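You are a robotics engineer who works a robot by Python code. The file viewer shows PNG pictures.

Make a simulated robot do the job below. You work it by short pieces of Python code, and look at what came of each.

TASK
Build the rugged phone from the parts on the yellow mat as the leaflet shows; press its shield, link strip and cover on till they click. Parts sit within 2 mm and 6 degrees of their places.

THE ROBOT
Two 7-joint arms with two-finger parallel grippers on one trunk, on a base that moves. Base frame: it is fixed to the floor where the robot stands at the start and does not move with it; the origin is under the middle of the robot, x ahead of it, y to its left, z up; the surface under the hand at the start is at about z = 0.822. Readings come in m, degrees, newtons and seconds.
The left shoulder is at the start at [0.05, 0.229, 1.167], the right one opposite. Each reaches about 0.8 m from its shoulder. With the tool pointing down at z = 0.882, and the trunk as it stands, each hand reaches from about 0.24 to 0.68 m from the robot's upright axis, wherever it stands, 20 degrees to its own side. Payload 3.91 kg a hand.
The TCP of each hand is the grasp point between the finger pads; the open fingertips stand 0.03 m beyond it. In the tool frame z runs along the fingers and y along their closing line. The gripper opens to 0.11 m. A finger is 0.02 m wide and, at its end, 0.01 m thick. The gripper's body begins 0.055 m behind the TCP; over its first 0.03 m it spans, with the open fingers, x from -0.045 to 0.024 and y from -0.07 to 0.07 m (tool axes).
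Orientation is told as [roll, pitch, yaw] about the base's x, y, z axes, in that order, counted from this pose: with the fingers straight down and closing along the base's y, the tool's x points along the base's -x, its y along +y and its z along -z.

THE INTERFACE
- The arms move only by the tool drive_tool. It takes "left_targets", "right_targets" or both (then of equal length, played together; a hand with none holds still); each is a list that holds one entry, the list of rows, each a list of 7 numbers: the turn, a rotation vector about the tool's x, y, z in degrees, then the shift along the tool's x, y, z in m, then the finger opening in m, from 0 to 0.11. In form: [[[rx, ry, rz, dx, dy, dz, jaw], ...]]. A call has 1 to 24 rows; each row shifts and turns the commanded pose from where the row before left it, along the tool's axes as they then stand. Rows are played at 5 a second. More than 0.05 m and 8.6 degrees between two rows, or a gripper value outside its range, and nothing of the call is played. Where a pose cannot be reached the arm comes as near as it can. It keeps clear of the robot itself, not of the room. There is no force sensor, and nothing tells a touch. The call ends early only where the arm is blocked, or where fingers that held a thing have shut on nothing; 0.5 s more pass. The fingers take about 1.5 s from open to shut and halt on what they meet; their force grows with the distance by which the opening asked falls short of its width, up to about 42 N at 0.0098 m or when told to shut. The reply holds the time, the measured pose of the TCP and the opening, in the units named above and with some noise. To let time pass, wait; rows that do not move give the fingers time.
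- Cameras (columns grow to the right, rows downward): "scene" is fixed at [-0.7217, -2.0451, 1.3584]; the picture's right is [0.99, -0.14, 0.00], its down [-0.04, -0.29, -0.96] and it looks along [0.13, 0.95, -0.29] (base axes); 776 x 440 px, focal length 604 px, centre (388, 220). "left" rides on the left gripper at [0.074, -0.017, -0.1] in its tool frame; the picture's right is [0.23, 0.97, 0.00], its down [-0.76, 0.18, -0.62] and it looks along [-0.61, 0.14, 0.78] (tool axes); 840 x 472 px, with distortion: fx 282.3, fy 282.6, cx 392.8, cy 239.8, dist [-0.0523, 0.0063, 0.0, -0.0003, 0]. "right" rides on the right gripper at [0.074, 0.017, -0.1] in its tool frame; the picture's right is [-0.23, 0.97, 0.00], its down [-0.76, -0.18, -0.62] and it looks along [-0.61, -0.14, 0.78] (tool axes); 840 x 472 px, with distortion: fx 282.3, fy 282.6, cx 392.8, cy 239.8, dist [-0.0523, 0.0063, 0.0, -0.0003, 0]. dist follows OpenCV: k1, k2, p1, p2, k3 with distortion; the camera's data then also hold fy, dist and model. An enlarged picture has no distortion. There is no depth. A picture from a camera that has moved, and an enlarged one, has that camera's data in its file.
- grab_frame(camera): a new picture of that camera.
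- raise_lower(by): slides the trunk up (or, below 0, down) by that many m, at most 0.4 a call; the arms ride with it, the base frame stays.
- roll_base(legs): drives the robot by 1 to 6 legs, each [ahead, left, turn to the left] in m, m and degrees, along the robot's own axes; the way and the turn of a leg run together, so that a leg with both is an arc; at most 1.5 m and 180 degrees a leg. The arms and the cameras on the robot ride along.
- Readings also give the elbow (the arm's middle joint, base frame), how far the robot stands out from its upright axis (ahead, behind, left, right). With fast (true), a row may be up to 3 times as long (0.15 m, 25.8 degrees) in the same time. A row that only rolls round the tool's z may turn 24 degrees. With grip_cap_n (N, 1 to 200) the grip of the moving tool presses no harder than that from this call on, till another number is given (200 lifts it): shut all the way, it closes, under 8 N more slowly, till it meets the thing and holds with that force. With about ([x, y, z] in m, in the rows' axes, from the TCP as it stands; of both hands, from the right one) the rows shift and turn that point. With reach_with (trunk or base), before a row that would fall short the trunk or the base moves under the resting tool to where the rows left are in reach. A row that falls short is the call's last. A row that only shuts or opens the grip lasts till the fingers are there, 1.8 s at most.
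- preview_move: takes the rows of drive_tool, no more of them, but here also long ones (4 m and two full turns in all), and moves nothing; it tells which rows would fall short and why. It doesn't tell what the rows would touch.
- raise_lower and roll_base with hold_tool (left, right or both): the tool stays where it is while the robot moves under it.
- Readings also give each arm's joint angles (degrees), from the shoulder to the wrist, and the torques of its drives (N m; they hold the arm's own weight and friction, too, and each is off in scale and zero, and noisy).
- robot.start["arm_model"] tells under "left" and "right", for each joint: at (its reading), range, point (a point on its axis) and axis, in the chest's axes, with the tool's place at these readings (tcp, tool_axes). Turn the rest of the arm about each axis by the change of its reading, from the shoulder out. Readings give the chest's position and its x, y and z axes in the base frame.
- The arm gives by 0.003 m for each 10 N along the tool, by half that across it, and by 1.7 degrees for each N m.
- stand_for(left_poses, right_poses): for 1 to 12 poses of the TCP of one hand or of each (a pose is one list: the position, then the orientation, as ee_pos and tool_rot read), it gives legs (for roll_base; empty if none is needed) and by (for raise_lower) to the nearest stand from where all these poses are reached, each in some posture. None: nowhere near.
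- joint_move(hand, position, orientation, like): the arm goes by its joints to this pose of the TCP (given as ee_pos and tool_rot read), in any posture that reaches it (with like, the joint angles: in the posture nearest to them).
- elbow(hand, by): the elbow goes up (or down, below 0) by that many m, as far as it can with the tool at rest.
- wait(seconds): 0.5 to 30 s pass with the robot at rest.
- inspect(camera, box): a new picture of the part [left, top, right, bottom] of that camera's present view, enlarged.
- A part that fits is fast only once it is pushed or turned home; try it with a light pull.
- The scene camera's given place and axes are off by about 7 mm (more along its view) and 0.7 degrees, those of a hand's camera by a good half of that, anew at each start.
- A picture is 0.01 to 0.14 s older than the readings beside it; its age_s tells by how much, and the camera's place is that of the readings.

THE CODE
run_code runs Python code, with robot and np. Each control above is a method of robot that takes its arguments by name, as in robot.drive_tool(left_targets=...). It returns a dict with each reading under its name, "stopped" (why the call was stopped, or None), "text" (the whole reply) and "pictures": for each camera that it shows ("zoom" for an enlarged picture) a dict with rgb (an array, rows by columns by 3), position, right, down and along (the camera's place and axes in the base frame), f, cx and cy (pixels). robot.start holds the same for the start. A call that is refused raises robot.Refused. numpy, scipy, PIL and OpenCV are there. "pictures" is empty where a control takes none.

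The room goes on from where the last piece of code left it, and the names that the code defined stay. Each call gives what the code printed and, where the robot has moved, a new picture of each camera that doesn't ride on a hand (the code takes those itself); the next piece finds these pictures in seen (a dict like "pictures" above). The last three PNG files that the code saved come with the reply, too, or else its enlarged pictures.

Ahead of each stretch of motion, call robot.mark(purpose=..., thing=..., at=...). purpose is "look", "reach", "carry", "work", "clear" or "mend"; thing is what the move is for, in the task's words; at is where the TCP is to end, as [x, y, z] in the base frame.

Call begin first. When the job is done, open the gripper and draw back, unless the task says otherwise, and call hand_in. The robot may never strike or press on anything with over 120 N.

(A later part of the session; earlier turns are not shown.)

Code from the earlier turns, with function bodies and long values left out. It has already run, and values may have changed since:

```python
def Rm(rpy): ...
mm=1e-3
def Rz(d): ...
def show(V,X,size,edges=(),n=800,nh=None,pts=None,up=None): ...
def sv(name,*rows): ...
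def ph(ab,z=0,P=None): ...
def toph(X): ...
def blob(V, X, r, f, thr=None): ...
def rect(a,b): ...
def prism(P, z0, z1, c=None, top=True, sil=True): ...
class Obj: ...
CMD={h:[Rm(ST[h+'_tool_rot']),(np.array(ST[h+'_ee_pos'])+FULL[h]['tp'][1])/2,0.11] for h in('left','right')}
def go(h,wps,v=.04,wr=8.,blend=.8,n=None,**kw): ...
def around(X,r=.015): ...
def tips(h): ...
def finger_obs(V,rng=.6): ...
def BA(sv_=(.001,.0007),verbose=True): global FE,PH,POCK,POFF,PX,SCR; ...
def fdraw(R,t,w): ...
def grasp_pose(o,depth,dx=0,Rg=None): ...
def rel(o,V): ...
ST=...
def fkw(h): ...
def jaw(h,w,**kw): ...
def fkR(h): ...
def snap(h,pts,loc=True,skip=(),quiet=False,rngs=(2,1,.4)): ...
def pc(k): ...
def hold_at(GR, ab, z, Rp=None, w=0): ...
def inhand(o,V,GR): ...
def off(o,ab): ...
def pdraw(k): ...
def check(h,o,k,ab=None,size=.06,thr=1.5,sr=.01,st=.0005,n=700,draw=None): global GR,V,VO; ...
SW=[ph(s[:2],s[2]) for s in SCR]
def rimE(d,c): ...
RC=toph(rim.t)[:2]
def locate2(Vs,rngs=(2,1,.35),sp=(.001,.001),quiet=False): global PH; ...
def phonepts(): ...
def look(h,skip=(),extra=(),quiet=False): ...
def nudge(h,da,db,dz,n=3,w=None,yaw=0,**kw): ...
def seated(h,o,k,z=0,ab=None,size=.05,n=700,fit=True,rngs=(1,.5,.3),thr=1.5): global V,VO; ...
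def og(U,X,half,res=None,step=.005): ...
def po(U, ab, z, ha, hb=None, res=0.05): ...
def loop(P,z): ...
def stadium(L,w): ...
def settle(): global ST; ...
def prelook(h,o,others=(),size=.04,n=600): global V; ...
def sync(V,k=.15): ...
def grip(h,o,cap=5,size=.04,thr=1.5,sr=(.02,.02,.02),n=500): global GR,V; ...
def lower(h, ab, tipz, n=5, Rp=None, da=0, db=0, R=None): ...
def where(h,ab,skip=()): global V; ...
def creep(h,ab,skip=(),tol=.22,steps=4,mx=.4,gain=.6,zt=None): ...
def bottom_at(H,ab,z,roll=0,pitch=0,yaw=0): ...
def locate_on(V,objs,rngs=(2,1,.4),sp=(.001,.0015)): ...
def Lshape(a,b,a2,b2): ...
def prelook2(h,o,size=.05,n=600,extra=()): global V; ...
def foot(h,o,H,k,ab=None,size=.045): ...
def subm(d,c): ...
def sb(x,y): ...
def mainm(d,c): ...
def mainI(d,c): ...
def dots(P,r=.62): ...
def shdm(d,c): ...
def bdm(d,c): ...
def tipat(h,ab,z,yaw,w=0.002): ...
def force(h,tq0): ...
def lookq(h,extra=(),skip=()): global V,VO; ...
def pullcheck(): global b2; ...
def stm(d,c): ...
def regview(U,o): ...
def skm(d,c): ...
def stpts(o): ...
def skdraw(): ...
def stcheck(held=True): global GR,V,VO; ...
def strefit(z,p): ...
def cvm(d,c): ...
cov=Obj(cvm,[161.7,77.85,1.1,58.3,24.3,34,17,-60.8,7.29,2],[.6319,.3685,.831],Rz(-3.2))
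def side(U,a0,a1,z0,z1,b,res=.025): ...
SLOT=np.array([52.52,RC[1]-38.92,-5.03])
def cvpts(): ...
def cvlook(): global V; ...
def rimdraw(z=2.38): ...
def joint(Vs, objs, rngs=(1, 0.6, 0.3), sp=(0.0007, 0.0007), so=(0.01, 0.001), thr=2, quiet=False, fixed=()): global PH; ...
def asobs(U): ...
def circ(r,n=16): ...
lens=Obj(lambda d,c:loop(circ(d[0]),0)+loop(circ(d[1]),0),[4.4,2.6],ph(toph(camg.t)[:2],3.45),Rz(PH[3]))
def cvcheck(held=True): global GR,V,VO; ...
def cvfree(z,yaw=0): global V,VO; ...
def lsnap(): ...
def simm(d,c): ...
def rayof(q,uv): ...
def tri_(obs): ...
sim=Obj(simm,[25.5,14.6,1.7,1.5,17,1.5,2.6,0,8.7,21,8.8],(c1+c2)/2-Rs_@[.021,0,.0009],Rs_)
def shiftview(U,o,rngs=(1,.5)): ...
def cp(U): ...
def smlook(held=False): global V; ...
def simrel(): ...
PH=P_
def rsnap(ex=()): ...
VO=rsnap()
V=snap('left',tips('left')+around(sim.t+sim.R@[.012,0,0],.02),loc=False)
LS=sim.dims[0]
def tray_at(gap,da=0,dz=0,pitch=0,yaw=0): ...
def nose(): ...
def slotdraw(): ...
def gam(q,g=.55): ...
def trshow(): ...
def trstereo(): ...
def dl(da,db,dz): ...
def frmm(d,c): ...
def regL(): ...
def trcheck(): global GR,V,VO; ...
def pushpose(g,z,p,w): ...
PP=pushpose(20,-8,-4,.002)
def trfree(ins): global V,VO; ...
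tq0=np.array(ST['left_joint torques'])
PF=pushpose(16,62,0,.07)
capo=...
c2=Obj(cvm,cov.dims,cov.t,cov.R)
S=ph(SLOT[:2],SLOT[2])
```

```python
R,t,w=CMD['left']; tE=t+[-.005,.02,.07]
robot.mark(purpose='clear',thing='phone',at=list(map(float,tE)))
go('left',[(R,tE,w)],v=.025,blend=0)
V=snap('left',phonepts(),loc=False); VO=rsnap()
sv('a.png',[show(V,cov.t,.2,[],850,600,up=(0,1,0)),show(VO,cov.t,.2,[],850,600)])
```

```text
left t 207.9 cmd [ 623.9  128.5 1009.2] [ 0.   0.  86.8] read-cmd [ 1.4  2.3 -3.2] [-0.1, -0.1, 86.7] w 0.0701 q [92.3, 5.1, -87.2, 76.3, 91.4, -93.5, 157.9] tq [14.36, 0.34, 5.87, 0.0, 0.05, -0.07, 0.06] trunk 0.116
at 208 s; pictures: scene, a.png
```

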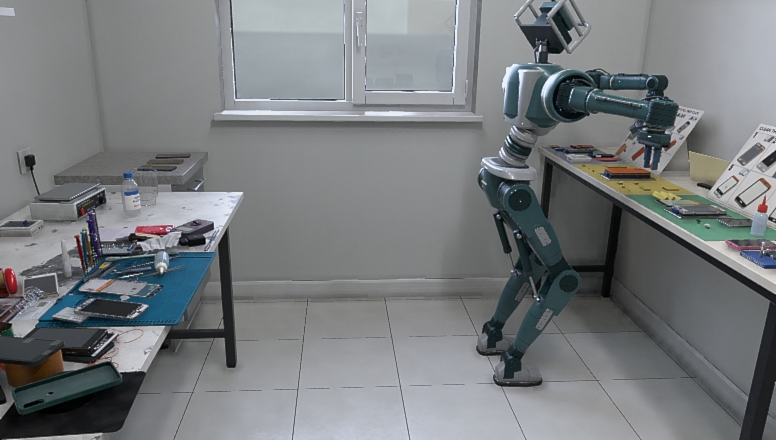

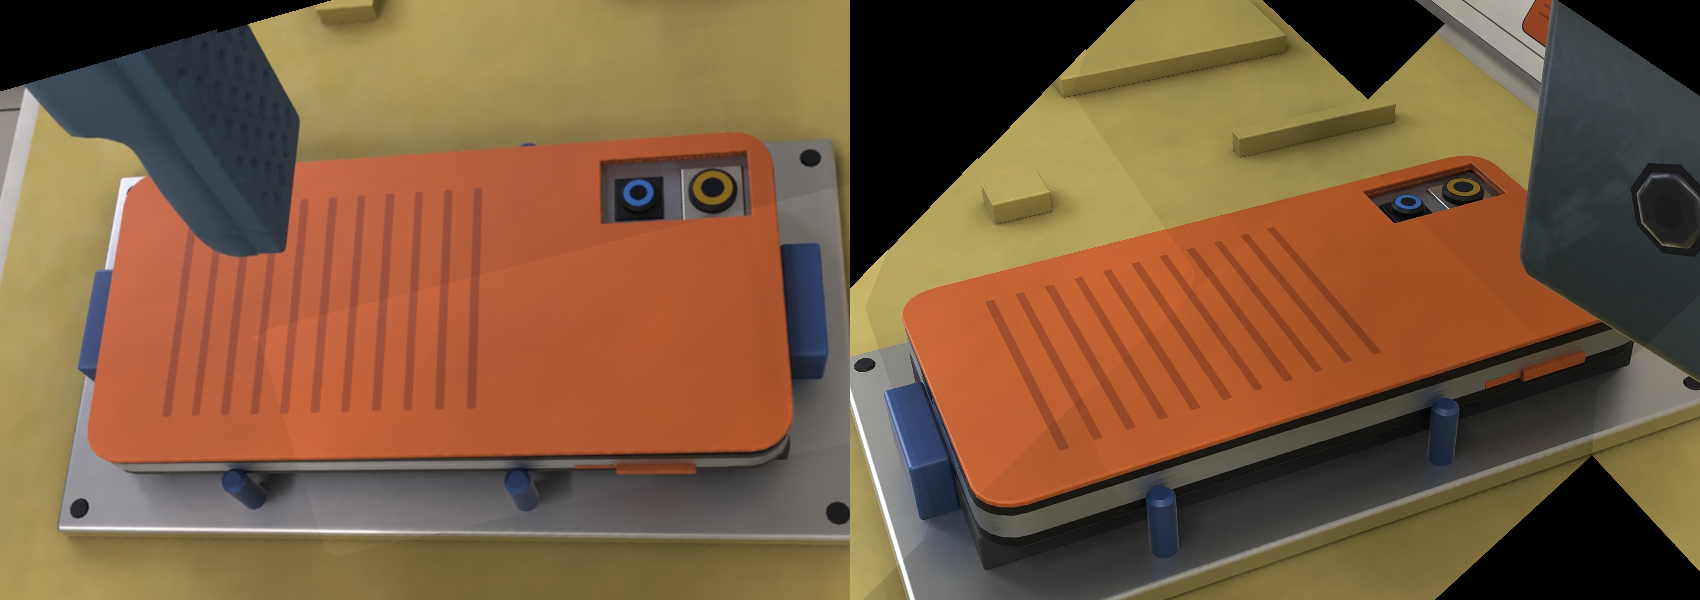

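Request:
hand_in()

```text
Handed in.
```

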